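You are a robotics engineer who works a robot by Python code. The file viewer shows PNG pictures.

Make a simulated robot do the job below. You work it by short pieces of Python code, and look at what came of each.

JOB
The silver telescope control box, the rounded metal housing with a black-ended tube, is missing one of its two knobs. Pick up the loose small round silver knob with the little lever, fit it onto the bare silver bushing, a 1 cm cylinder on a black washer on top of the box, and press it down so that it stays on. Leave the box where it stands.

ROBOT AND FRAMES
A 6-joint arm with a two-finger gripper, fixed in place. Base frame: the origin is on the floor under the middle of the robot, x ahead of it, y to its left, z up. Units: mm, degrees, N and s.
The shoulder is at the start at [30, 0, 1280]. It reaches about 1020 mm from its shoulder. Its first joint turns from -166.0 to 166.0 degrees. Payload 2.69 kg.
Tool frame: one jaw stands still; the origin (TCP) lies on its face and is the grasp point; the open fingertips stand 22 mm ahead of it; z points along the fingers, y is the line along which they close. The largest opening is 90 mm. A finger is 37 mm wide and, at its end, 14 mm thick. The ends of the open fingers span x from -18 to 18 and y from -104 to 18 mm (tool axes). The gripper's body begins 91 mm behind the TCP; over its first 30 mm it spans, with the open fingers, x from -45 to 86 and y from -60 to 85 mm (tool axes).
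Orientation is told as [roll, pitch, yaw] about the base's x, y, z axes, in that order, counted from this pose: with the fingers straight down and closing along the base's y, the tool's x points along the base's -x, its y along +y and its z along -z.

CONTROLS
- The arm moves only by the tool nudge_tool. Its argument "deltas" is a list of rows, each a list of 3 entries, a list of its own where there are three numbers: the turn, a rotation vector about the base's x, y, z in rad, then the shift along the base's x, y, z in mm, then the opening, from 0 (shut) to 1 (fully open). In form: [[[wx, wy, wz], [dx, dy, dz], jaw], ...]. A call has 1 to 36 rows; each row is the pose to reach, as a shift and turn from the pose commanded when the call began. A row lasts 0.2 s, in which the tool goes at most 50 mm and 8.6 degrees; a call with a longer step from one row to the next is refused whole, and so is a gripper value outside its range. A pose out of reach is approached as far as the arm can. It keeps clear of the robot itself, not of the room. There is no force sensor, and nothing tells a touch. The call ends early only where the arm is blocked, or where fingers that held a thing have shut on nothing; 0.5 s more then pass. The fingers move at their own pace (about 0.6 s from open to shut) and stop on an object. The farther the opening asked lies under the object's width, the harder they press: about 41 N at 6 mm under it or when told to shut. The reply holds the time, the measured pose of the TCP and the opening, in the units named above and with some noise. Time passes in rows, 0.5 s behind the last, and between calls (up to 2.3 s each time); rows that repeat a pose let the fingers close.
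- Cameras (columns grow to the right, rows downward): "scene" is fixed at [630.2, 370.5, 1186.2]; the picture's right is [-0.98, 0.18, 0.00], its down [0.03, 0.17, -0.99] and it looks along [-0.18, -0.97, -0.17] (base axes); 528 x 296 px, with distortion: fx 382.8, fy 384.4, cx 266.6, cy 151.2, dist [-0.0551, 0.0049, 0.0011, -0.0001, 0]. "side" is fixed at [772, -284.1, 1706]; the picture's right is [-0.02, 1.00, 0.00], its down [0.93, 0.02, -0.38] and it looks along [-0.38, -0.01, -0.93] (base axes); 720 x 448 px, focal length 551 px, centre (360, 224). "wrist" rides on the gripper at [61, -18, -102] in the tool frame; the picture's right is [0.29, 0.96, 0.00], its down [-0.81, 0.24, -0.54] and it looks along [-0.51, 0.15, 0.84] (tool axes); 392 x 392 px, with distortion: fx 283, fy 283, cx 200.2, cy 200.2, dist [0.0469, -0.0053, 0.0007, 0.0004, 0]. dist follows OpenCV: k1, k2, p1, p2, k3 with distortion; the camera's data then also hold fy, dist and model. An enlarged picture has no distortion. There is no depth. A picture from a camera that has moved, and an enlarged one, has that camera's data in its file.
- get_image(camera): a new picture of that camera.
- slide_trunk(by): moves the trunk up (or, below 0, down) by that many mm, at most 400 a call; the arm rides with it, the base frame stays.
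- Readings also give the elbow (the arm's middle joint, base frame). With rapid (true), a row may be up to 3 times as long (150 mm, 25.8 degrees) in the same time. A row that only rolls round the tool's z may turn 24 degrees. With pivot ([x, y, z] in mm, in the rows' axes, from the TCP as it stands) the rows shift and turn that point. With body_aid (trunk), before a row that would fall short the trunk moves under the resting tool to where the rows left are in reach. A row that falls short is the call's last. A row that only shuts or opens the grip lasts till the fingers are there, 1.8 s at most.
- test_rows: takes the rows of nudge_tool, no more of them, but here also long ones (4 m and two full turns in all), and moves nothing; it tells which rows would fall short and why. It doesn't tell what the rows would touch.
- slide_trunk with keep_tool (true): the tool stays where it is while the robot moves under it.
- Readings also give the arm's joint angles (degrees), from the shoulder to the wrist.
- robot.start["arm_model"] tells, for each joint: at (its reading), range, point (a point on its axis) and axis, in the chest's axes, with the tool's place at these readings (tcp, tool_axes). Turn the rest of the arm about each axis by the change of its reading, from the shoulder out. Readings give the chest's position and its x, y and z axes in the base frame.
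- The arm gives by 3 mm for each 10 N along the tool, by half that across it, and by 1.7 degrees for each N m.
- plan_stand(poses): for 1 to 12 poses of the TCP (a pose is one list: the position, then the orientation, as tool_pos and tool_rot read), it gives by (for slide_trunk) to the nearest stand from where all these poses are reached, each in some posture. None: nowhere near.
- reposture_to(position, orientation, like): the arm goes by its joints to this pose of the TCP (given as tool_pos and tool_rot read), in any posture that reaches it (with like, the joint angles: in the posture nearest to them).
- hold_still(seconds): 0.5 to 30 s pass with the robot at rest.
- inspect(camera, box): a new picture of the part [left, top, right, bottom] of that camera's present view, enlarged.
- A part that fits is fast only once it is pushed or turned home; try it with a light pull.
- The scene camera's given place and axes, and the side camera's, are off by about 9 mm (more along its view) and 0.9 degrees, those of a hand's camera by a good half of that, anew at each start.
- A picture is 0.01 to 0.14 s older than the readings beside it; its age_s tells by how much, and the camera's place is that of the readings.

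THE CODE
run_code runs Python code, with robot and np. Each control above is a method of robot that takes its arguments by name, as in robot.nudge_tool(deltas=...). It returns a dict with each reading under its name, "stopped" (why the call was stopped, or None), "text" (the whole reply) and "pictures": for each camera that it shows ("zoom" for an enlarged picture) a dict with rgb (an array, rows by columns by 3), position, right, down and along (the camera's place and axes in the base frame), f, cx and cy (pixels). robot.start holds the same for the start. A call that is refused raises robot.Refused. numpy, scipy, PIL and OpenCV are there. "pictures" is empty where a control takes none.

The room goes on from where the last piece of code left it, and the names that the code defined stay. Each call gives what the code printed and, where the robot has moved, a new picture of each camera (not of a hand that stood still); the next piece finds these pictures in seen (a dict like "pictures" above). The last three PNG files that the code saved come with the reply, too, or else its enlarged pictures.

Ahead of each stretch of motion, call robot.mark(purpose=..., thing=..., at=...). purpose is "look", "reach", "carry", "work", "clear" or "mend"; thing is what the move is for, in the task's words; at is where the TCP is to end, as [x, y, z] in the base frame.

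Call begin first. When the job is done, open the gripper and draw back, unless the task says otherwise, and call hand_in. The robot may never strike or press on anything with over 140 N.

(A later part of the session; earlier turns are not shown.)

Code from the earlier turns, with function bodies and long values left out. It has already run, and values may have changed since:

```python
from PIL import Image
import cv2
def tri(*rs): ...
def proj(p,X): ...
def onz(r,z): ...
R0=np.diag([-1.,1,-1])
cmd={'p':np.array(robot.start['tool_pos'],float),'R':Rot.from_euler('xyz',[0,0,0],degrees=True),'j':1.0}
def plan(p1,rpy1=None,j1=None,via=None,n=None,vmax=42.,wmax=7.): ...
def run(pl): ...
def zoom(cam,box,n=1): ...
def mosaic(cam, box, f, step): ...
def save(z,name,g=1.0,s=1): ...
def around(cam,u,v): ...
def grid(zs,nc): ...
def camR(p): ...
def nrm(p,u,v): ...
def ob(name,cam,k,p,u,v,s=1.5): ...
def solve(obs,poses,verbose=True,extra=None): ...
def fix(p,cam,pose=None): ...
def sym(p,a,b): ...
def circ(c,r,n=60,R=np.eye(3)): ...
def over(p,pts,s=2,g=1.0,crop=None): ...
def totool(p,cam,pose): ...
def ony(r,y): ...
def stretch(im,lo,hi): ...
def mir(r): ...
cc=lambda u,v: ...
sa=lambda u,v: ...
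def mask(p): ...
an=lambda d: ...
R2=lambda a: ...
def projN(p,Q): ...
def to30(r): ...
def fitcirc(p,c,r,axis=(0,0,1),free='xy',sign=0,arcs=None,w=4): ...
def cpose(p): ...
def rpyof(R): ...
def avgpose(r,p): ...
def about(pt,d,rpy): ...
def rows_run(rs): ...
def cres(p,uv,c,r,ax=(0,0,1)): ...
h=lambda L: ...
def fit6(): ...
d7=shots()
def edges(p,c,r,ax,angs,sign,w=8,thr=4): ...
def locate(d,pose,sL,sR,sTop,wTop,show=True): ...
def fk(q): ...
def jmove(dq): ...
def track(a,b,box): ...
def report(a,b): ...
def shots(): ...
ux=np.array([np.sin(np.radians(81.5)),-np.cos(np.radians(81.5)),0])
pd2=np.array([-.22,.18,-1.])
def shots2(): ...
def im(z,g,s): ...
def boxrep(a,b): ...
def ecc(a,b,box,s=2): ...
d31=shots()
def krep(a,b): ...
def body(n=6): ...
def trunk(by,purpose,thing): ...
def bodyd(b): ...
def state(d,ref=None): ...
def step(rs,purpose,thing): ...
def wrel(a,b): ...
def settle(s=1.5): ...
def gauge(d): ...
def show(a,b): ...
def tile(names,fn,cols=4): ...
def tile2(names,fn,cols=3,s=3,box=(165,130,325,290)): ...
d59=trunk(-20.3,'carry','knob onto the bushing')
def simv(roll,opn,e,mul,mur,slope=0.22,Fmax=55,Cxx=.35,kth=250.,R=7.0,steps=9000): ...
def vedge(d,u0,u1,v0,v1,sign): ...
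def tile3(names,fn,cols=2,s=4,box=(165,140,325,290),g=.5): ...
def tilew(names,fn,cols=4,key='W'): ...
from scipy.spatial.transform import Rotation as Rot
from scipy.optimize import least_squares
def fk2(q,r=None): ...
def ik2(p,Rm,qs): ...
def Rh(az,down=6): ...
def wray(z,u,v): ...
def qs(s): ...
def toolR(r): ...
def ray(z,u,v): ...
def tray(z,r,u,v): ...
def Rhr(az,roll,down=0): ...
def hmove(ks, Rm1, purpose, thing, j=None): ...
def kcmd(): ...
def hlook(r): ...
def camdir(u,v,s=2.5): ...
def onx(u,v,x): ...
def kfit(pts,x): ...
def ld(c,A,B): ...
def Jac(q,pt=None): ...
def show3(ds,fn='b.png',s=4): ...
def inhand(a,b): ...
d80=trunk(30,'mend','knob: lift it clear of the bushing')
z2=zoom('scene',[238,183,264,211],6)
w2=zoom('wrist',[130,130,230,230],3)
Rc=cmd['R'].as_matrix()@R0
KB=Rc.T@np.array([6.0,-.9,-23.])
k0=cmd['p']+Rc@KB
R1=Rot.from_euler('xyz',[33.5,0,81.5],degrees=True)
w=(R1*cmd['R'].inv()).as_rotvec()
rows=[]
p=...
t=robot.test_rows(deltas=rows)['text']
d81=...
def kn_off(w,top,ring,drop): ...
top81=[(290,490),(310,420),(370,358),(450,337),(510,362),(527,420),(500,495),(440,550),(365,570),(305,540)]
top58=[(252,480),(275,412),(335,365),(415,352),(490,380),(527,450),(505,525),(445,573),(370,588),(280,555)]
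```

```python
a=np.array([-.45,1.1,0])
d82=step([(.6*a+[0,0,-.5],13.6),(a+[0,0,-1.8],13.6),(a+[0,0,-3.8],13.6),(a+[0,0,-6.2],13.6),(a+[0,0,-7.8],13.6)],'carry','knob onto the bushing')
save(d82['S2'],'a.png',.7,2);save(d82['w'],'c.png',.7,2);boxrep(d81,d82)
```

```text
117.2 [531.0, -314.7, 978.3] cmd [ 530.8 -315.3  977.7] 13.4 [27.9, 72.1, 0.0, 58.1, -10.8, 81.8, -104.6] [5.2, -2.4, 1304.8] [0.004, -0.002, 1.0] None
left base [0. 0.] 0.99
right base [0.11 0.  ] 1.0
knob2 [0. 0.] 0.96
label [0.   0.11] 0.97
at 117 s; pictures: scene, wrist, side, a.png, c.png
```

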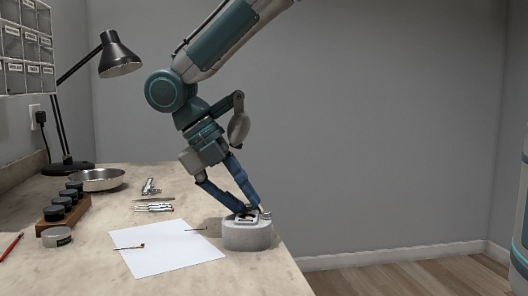

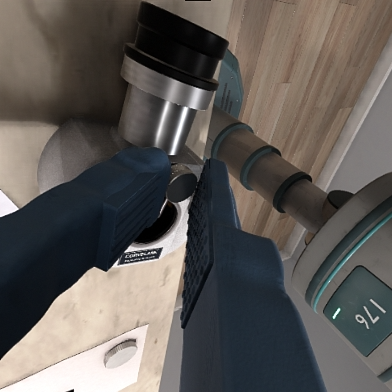

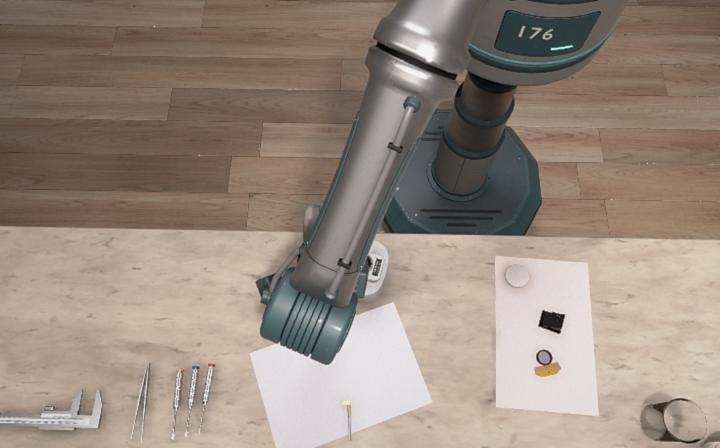

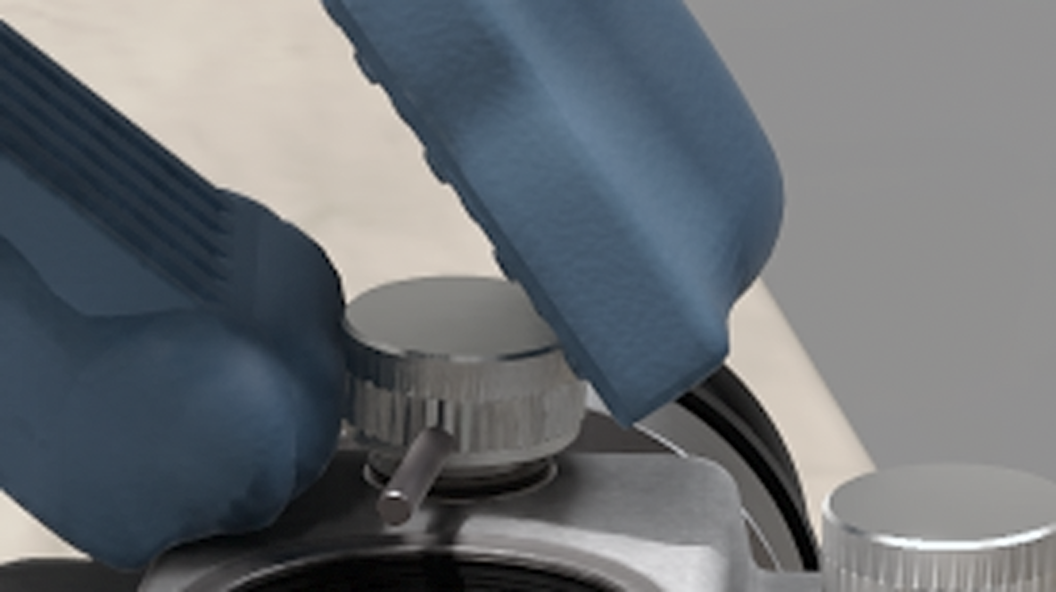

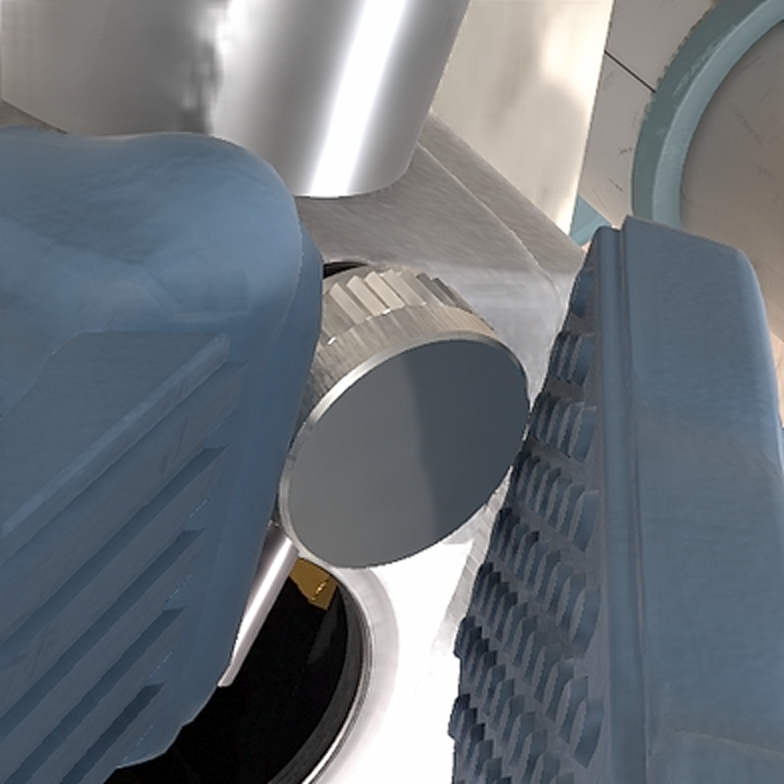

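```python
Rc=cmd['R'].as_matrix()@R0;TP=np.array([0,.3,22.]);k0=cmd['p']+Rc@TP
R1=Rot.from_euler('xyz',[14.,0,81.5],degrees=True);w=(R1*cmd['R'].inv()).as_rotvec()
rows=[]
for s,x,h in [(0,0,1.),(0,0,2.2),(0,0,3.4),(.04,0,5.5),(.16,.3,8),(.37,1.5,10),(.63,4,10.5),(.85,7,9.8),(.97,9.3,8.2),(1,10.2,6.6),(1,10.3,6.)]:
    p=k0+x*ux+[0,0,h]-Rot.from_rotvec(w*s).as_matrix()@Rc@TP
    rows.append([[float(a) for a in w*s],[float(a) for a in p-cmd['p']],17/90])
robot.mark(purpose='reach',thing='knob: fingertip over it, to press it home',at=[float(v) for v in p])
r83=run((rows,{'p':p,'R':R1,'j':17/90}))
d83=shots();d83['r']=r83;d83['w']=zoom('wrist',[130,130,230,230],3);show(d31,d83);boxrep(d82,d83)
```

```text
t: 119.7
tool_pos: [537.2, -314.1, 988.9]
tool_rot: [14.2, -0.1, 81.4]
opening: 16.6
joint angles: [30.0, 59.3, 0.0, 79.4, -6.2, 54.5, -107.2]
elbow: [349.8, -183.4, 1478.7]
joints allow a turn about the tool's z of: [280.0, -60.0]
trunk travel left (down, up): [-374.0, 166.0]
chest position: [4.1, -1.8, 1303.2]
chest axes: [[1.0, 0.0, -0.0035], [0.0, 1.0, 0.0018], [0.0035, -0.0018, 1.0]]
stopped None cmd [ 534.25 -315.81  986.83]
left base [0.22 0.  ] 0.98
right base [0.45 0.22] 0.99
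knob2 [0.56 0.22] 0.89
label [0.33 0.11] 0.96
at 120 s; pictures: scene, wrist, side, b.png, c.png
```

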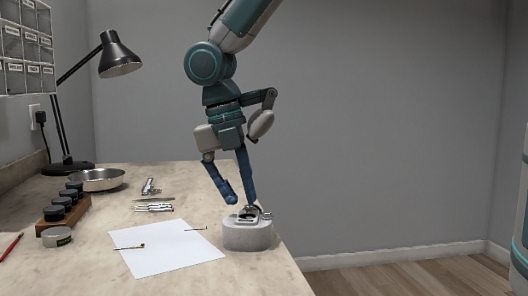

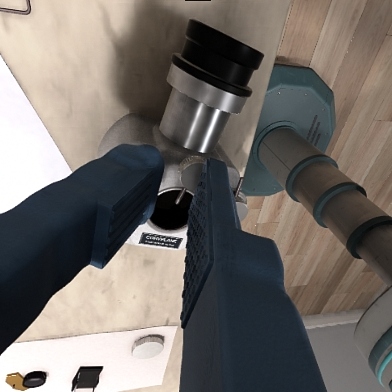

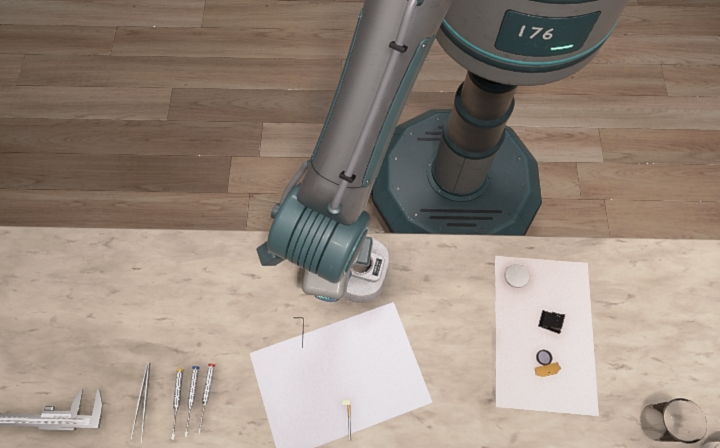

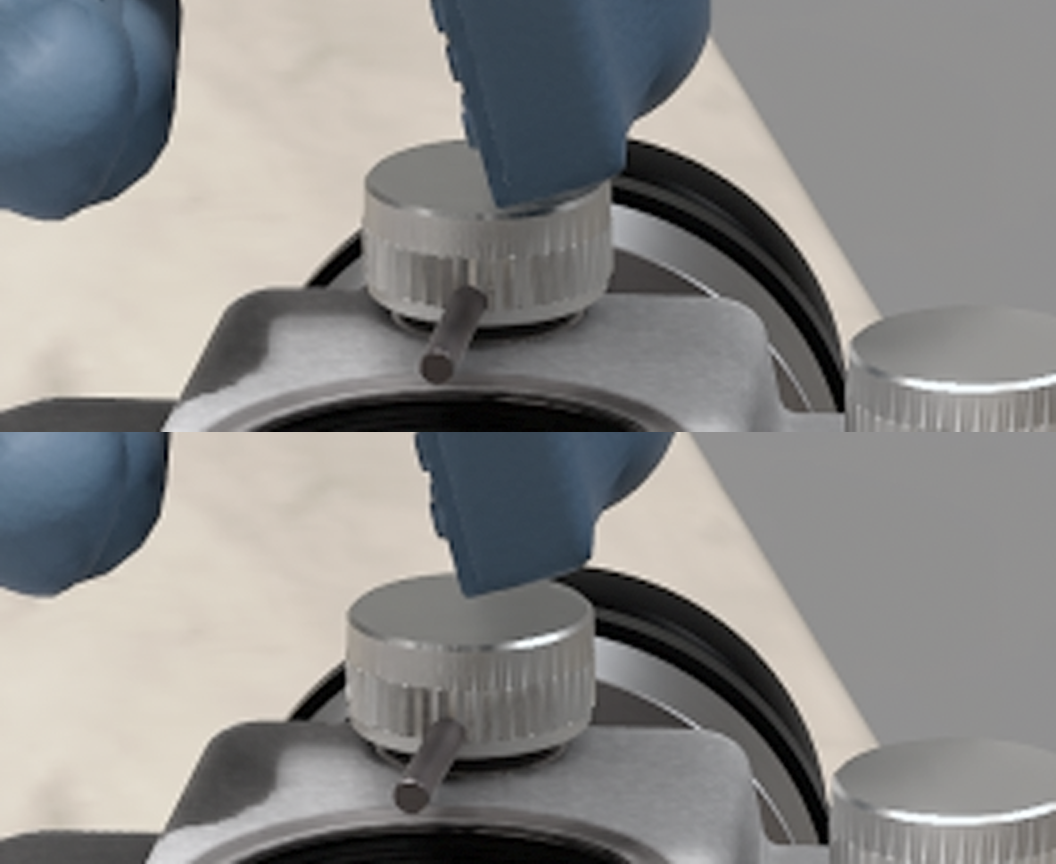

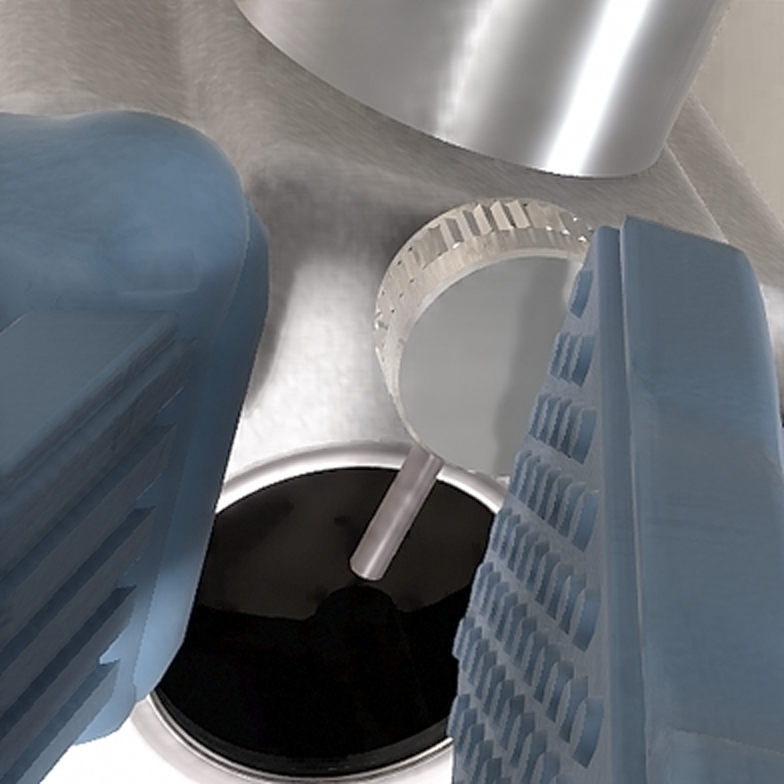

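```python
a=np.array([-.3,-.2,-6.0]);p_hov=cmd['p'].copy()
d84=step([(a*.3,17),(a*.75,17),(a+1*pd2,17),(a+4.5*pd2,17),(a+8.5*pd2,17),(a+12*pd2,17),(a+14*pd2,17)],'work','press the knob home on the bushing')
show(d83,d84);boxrep(d83,d84)
```

```text
121.3 [535.4, -316.2, 981.4] cmd [ 530.9 -313.5  966.8] 16.6 [30.0, 60.1, 0.0, 79.2, -6.4, 53.5, -107.0] [2.8, -0.4, 1304.1] [0.0019, -0.0007, 1.0] None
left base [0. 0.] 0.99
right base [0. 0.] 1.0
knob2 [0. 0.] 1.0
label [0. 0.] 1.0
at 121 s; pictures: scene, wrist, side, b.png, c.png
```

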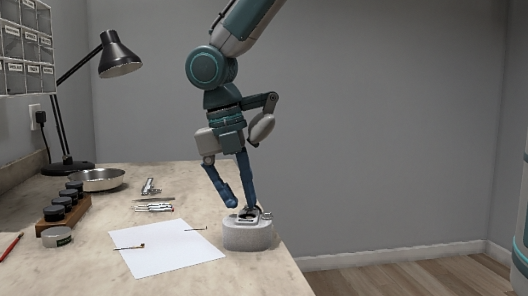

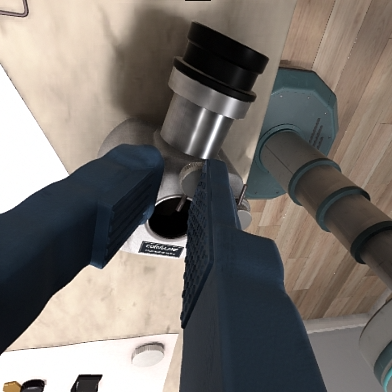

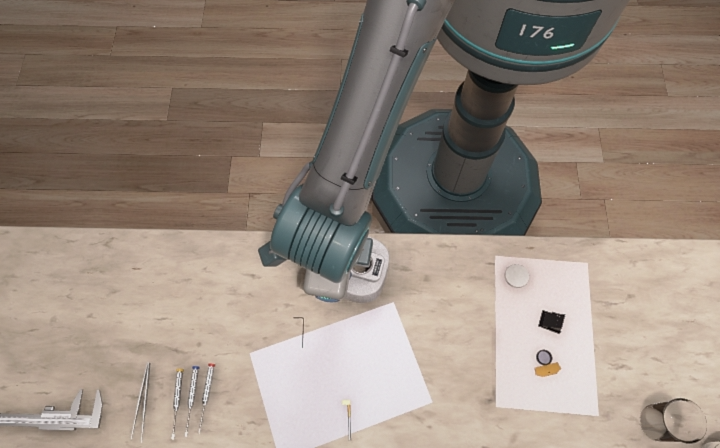

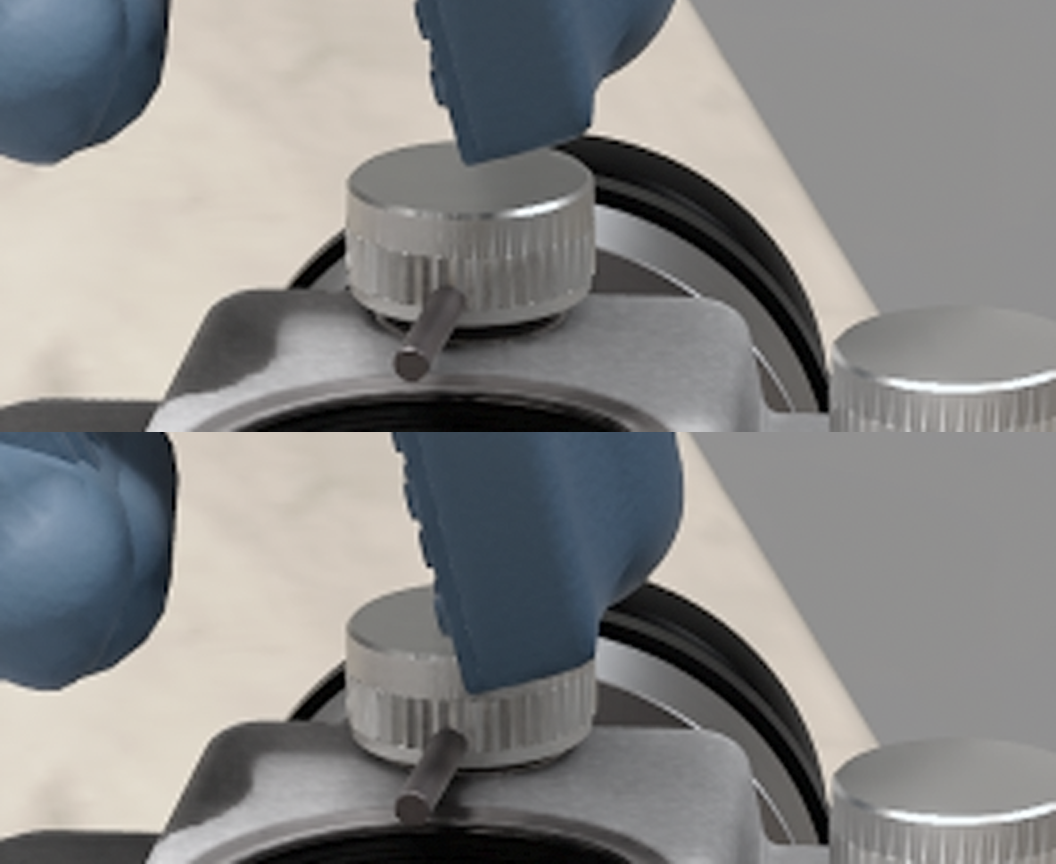

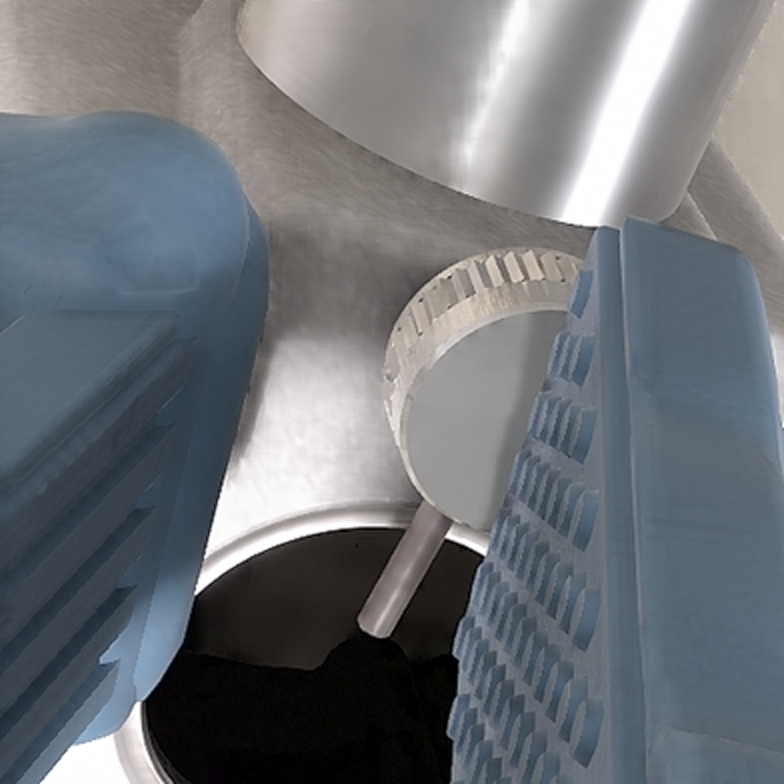

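```python
d85=step([(-3*pd2,17),(-7*pd2,17),(-8.5*pd2,17)],'work','press the knob home on the bushing')
G=dict(globals());tile3(['d83','d84','d85'],'a.png',cols=3,s=3,g=.7);boxrep(d83,d85)
```

```text
122.2 [535.3, -316.7, 981.8] cmd [ 532.7 -315.   975.3] 16.6 [30.1, 60.0, 0.0, 79.1, -6.3, 54.0, -107.2] [3.2, -1.9, 1304.2] [0.0028, -0.0012, 1.0] None
left base [0.   0.11] 0.96
right base [0. 0.] 0.98
knob2 [ 0.   -0.33] 0.95
label [ 0.   -0.45] 0.96
at 122 s; pictures: scene, wrist, side, a.png
```

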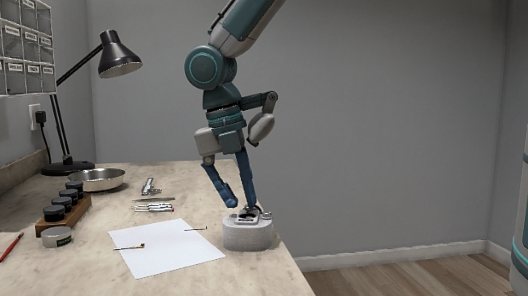

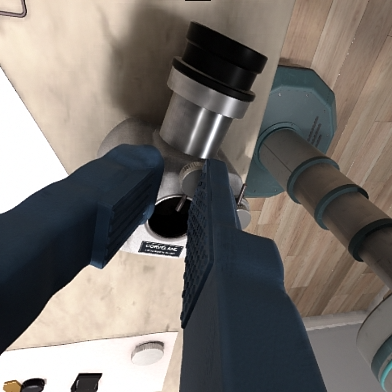

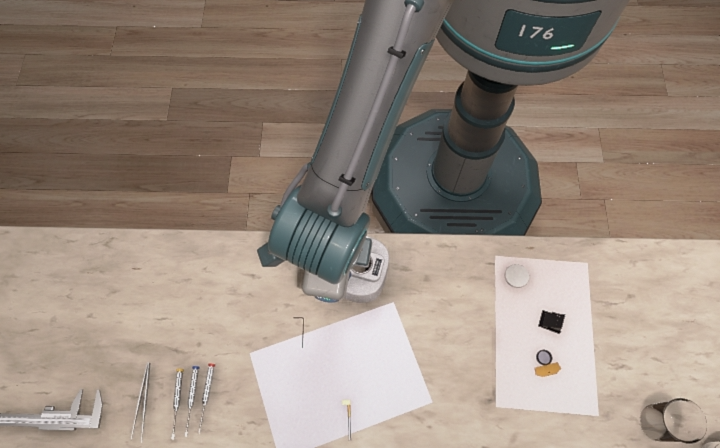

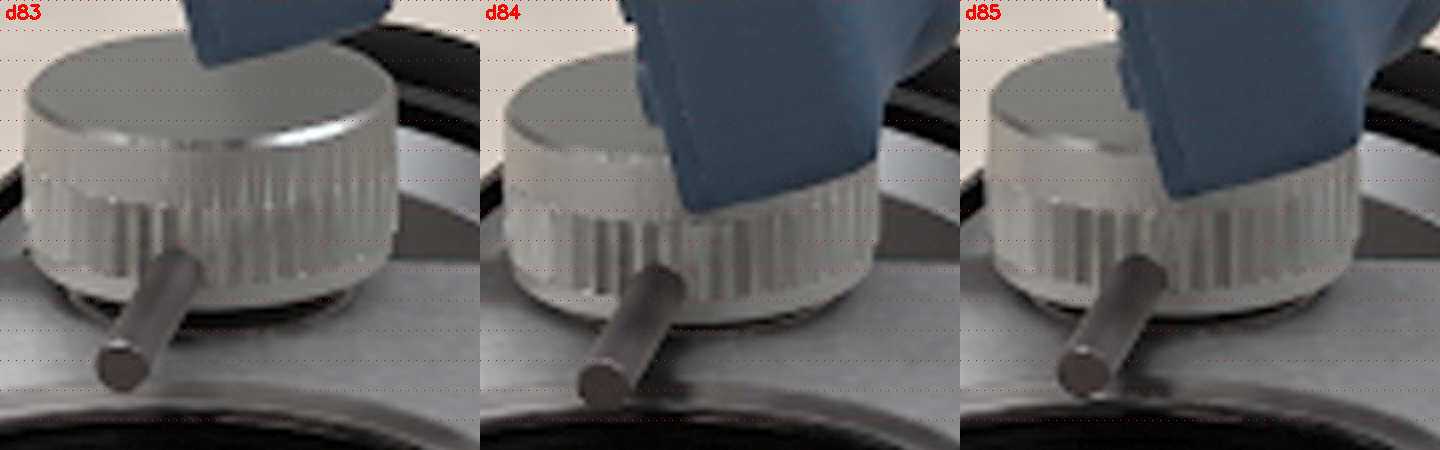

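```python
G=dict(globals())
def strip(n,cu,s=8):
    a=np.asarray(G[n]['S2']['rgb'],float)[222:272,cu-60:cu+66];a=a/np.percentile(a[14:40,30:110],99.5)
    a=cv2.resize((255*np.clip(a,0,1)**.6).astype(np.uint8),None,fx=s,fy=s,interpolation=cv2.INTER_CUBIC)
    for v in range(0,50,5): a[v*s,::10]=(255,0,0)
    cv2.putText(a,n,(5,22),cv2.FONT_HERSHEY_SIMPLEX,.8,(255,0,0),2);return a
Image.fromarray(np.vstack([strip(n,234) for n in ['d65','d68','d69','d70']])).save('a.png')
Image.fromarray(np.vstack([strip(n,236) for n in ['d83','d85','d84']])).save('b.png')
```

```text
at 122 s; pictures: a.png, b.png
```

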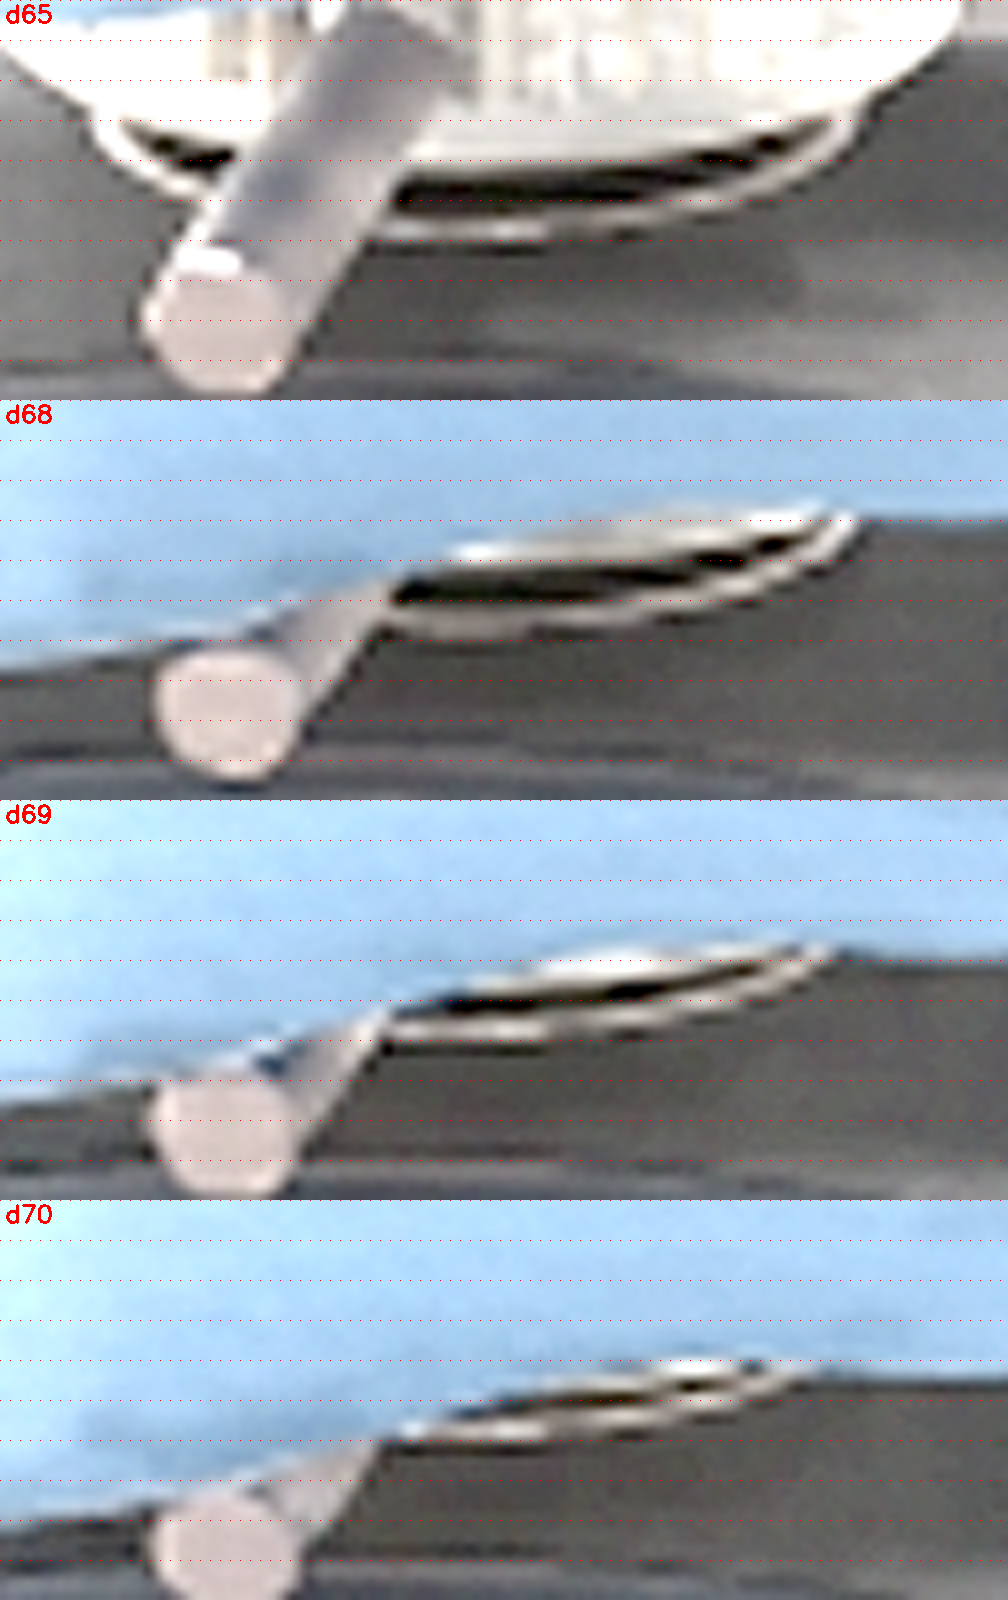

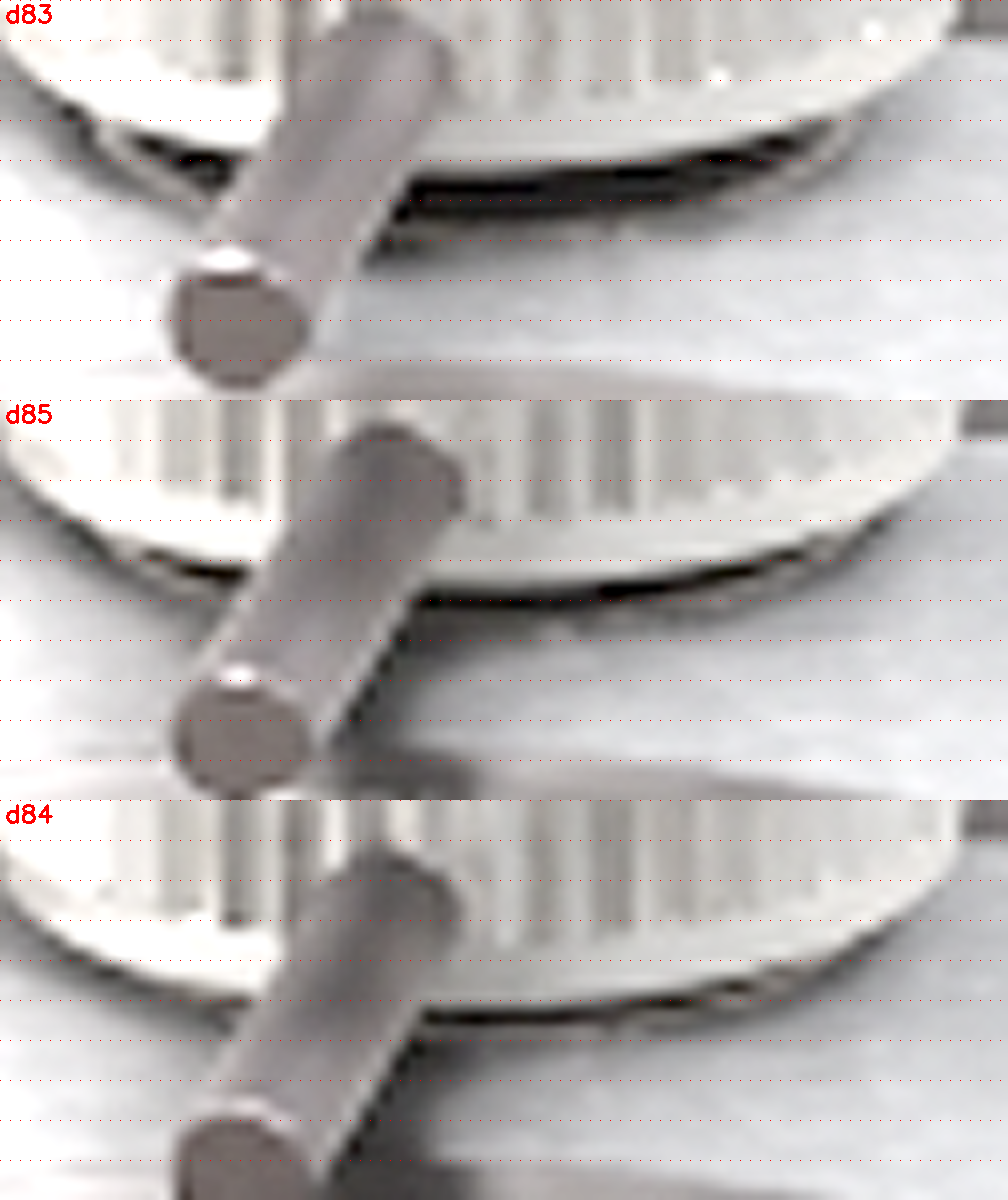

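```python
b=-5.5*pd2
d86=step([(.45*b,17),(b+[0,0,1],17),(b+[0,0,8],17),(b+[0,0,25],20),(b+[-3,0,52],40),(b+[-9,0,80],65),(b+[-15,0,102],90),(b+[-19,0,115],90),(b+[-20,0,120],90)],'clear','knob on the bushing')
G=dict(globals());tile3(['d72','d83','d86'],'a.png',cols=3,s=3,g=.7);boxrep(d83,d86)
Image.fromarray(np.vstack([im(d7['S'],.8,1.5),im(d86['S'],.8,1.5)])).save('b.png');save(zoom('side',[290,215,410,310],3),'c.png',.9,1.5)
```

```text
124.5 [514.0, -314.7, 1104.2] cmd [ 514.  -316.  1100.8] 89.7 [30.9, 46.1, 0.0, 85.5, -5.9, 61.2, -109.0] [4.8, -2.3, 1304.3] [0.0033, -0.0017, 1.0] None
left base [0. 0.] 1.0
right base [0. 0.] 1.0
knob2 [0. 0.] 0.95
label [0. 0.] 0.99
at 125 s; pictures: scene, wrist, side, a.png, b.png, c.png
```

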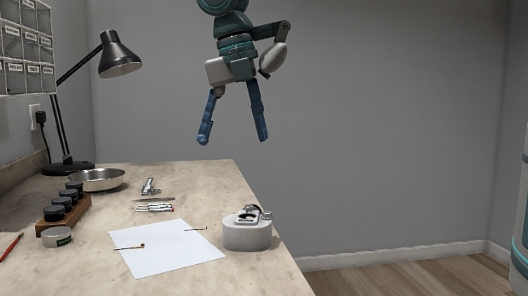

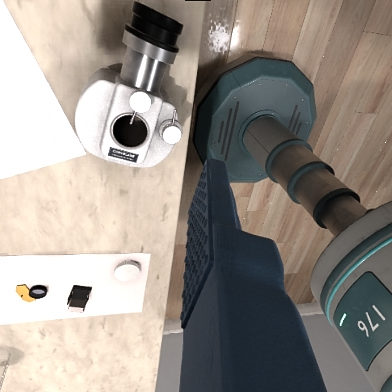

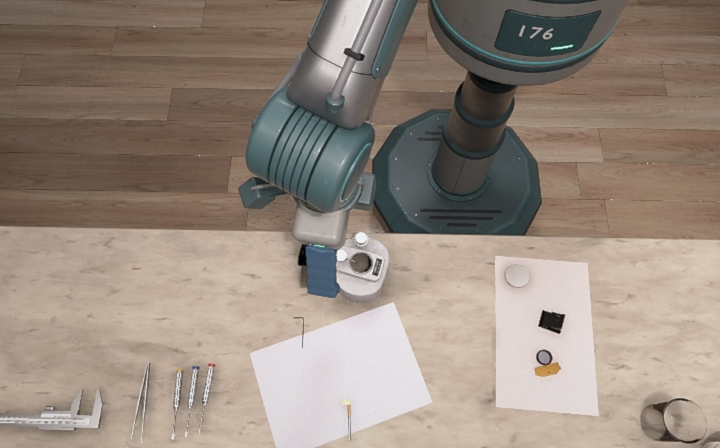

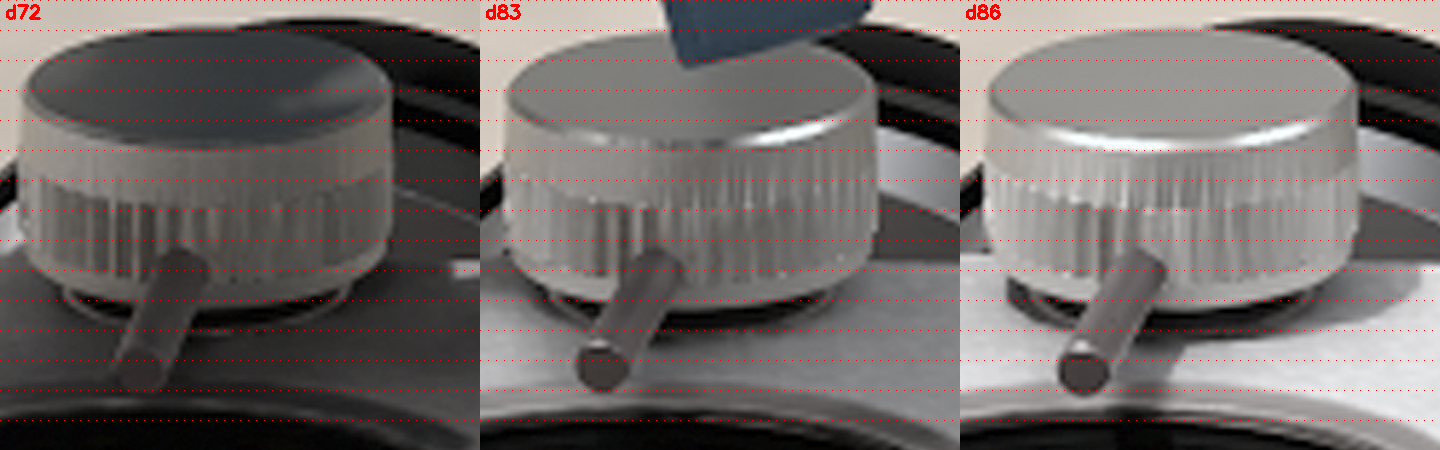

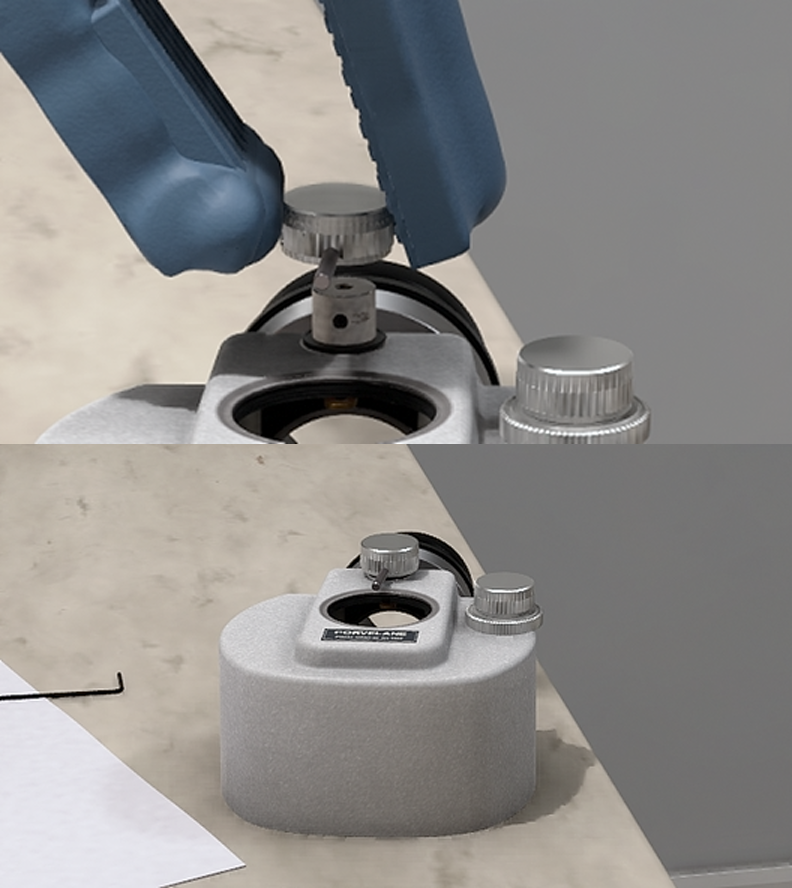

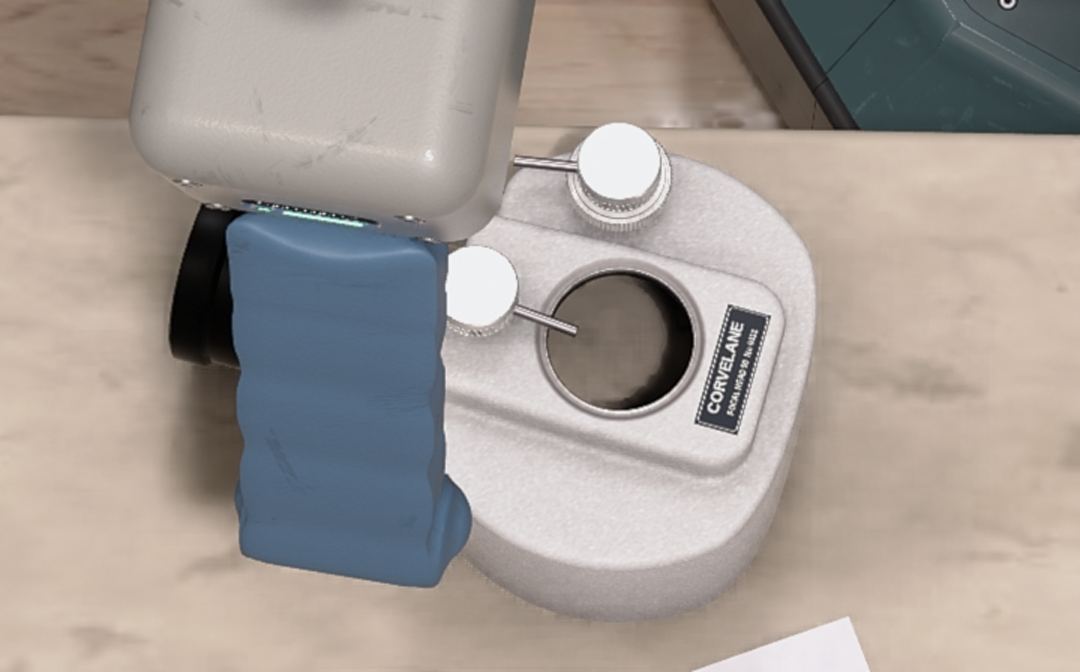

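```python
s0=np.asarray(robot.start['pictures']['side']['rgb']);s1=np.asarray(robot.get_image(camera='side')['pictures']['side']['rgb'])
c0=np.asarray(robot.start['pictures']['scene']['rgb']);c1=np.asarray(robot.get_image(camera='scene')['pictures']['scene']['rgb'])
up_=lambda a,s:cv2.resize(a,None,fx=s,fy=s,interpolation=cv2.INTER_CUBIC)
Image.fromarray(np.hstack([up_(s0[220:315,290:400],6),up_(s1[220:315,290:400],6)])).save('a.png')
Image.fromarray(np.vstack([s0[220:],s1[220:],np.hstack([c0[:,:360],c1[:,:360]])])).save('b.png')
save(zoom('wrist',[60,0,260,200],3),'c.png',1,2)
A=s0.astype(np.float32).mean(2);B=s1.astype(np.float32).mean(2);Wm=np.array([[1,0,350],[0,1,250]],np.float32)
c,Wm=cv2.findTransformECC(A[250:285,350:386],B,Wm,cv2.MOTION_EUCLIDEAN,(3,200,1e-6),None,3)
print(round(c,2),'turn',np.degrees(np.arctan2(Wm[1,0],Wm[0,0])).round(1),'shift mm',((Wm@[10,14,1]-[360,264])*795/551).round(1))
```

```text
0.99 turn 2.5 shift mm [-2.4  2.6]
at 125 s; pictures: a.png, b.png, c.png
```

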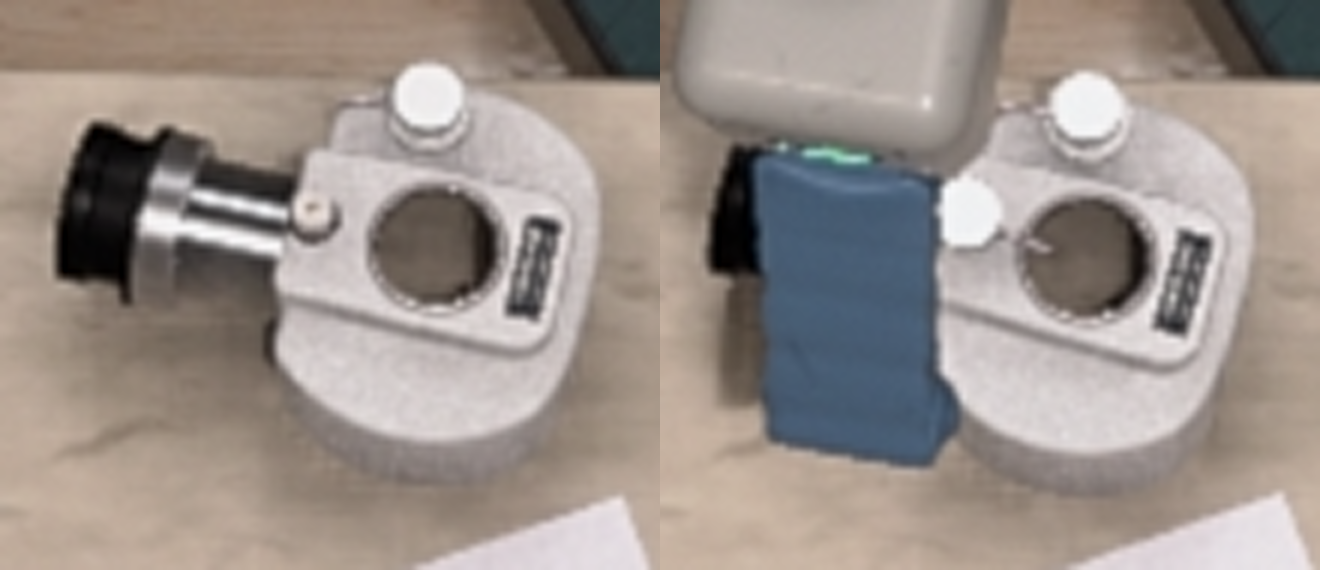

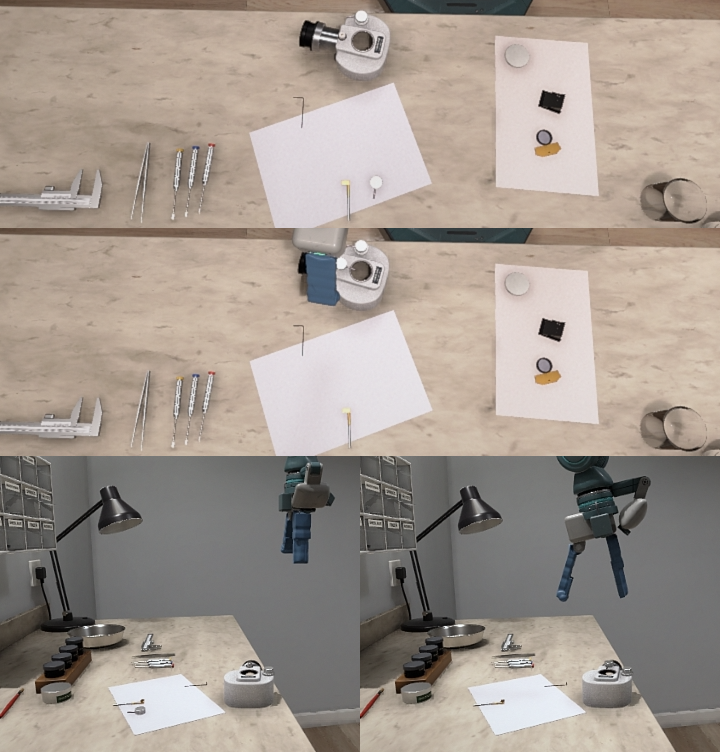

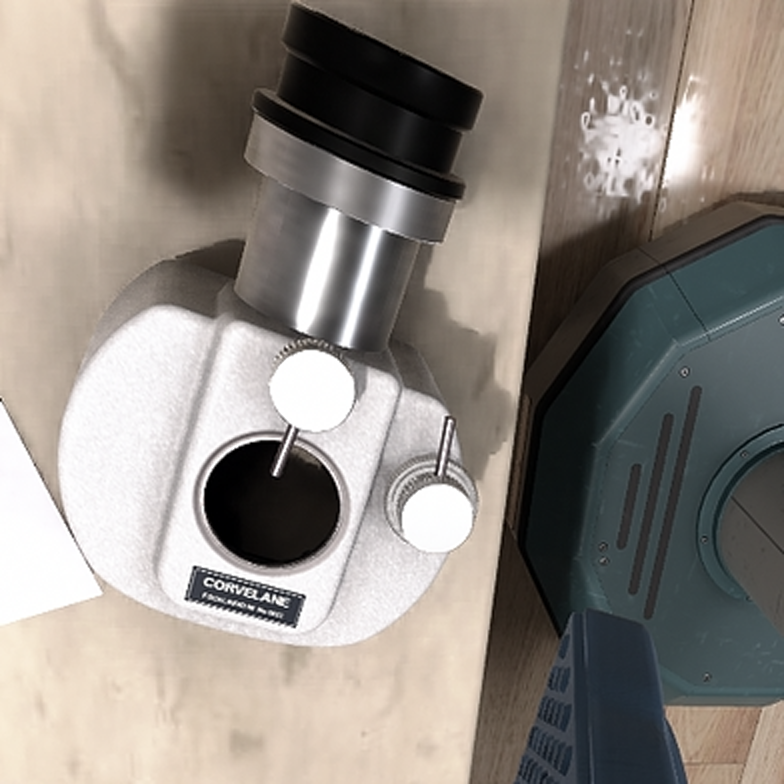

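Request:
hand_in()

```text
Handed in.
```

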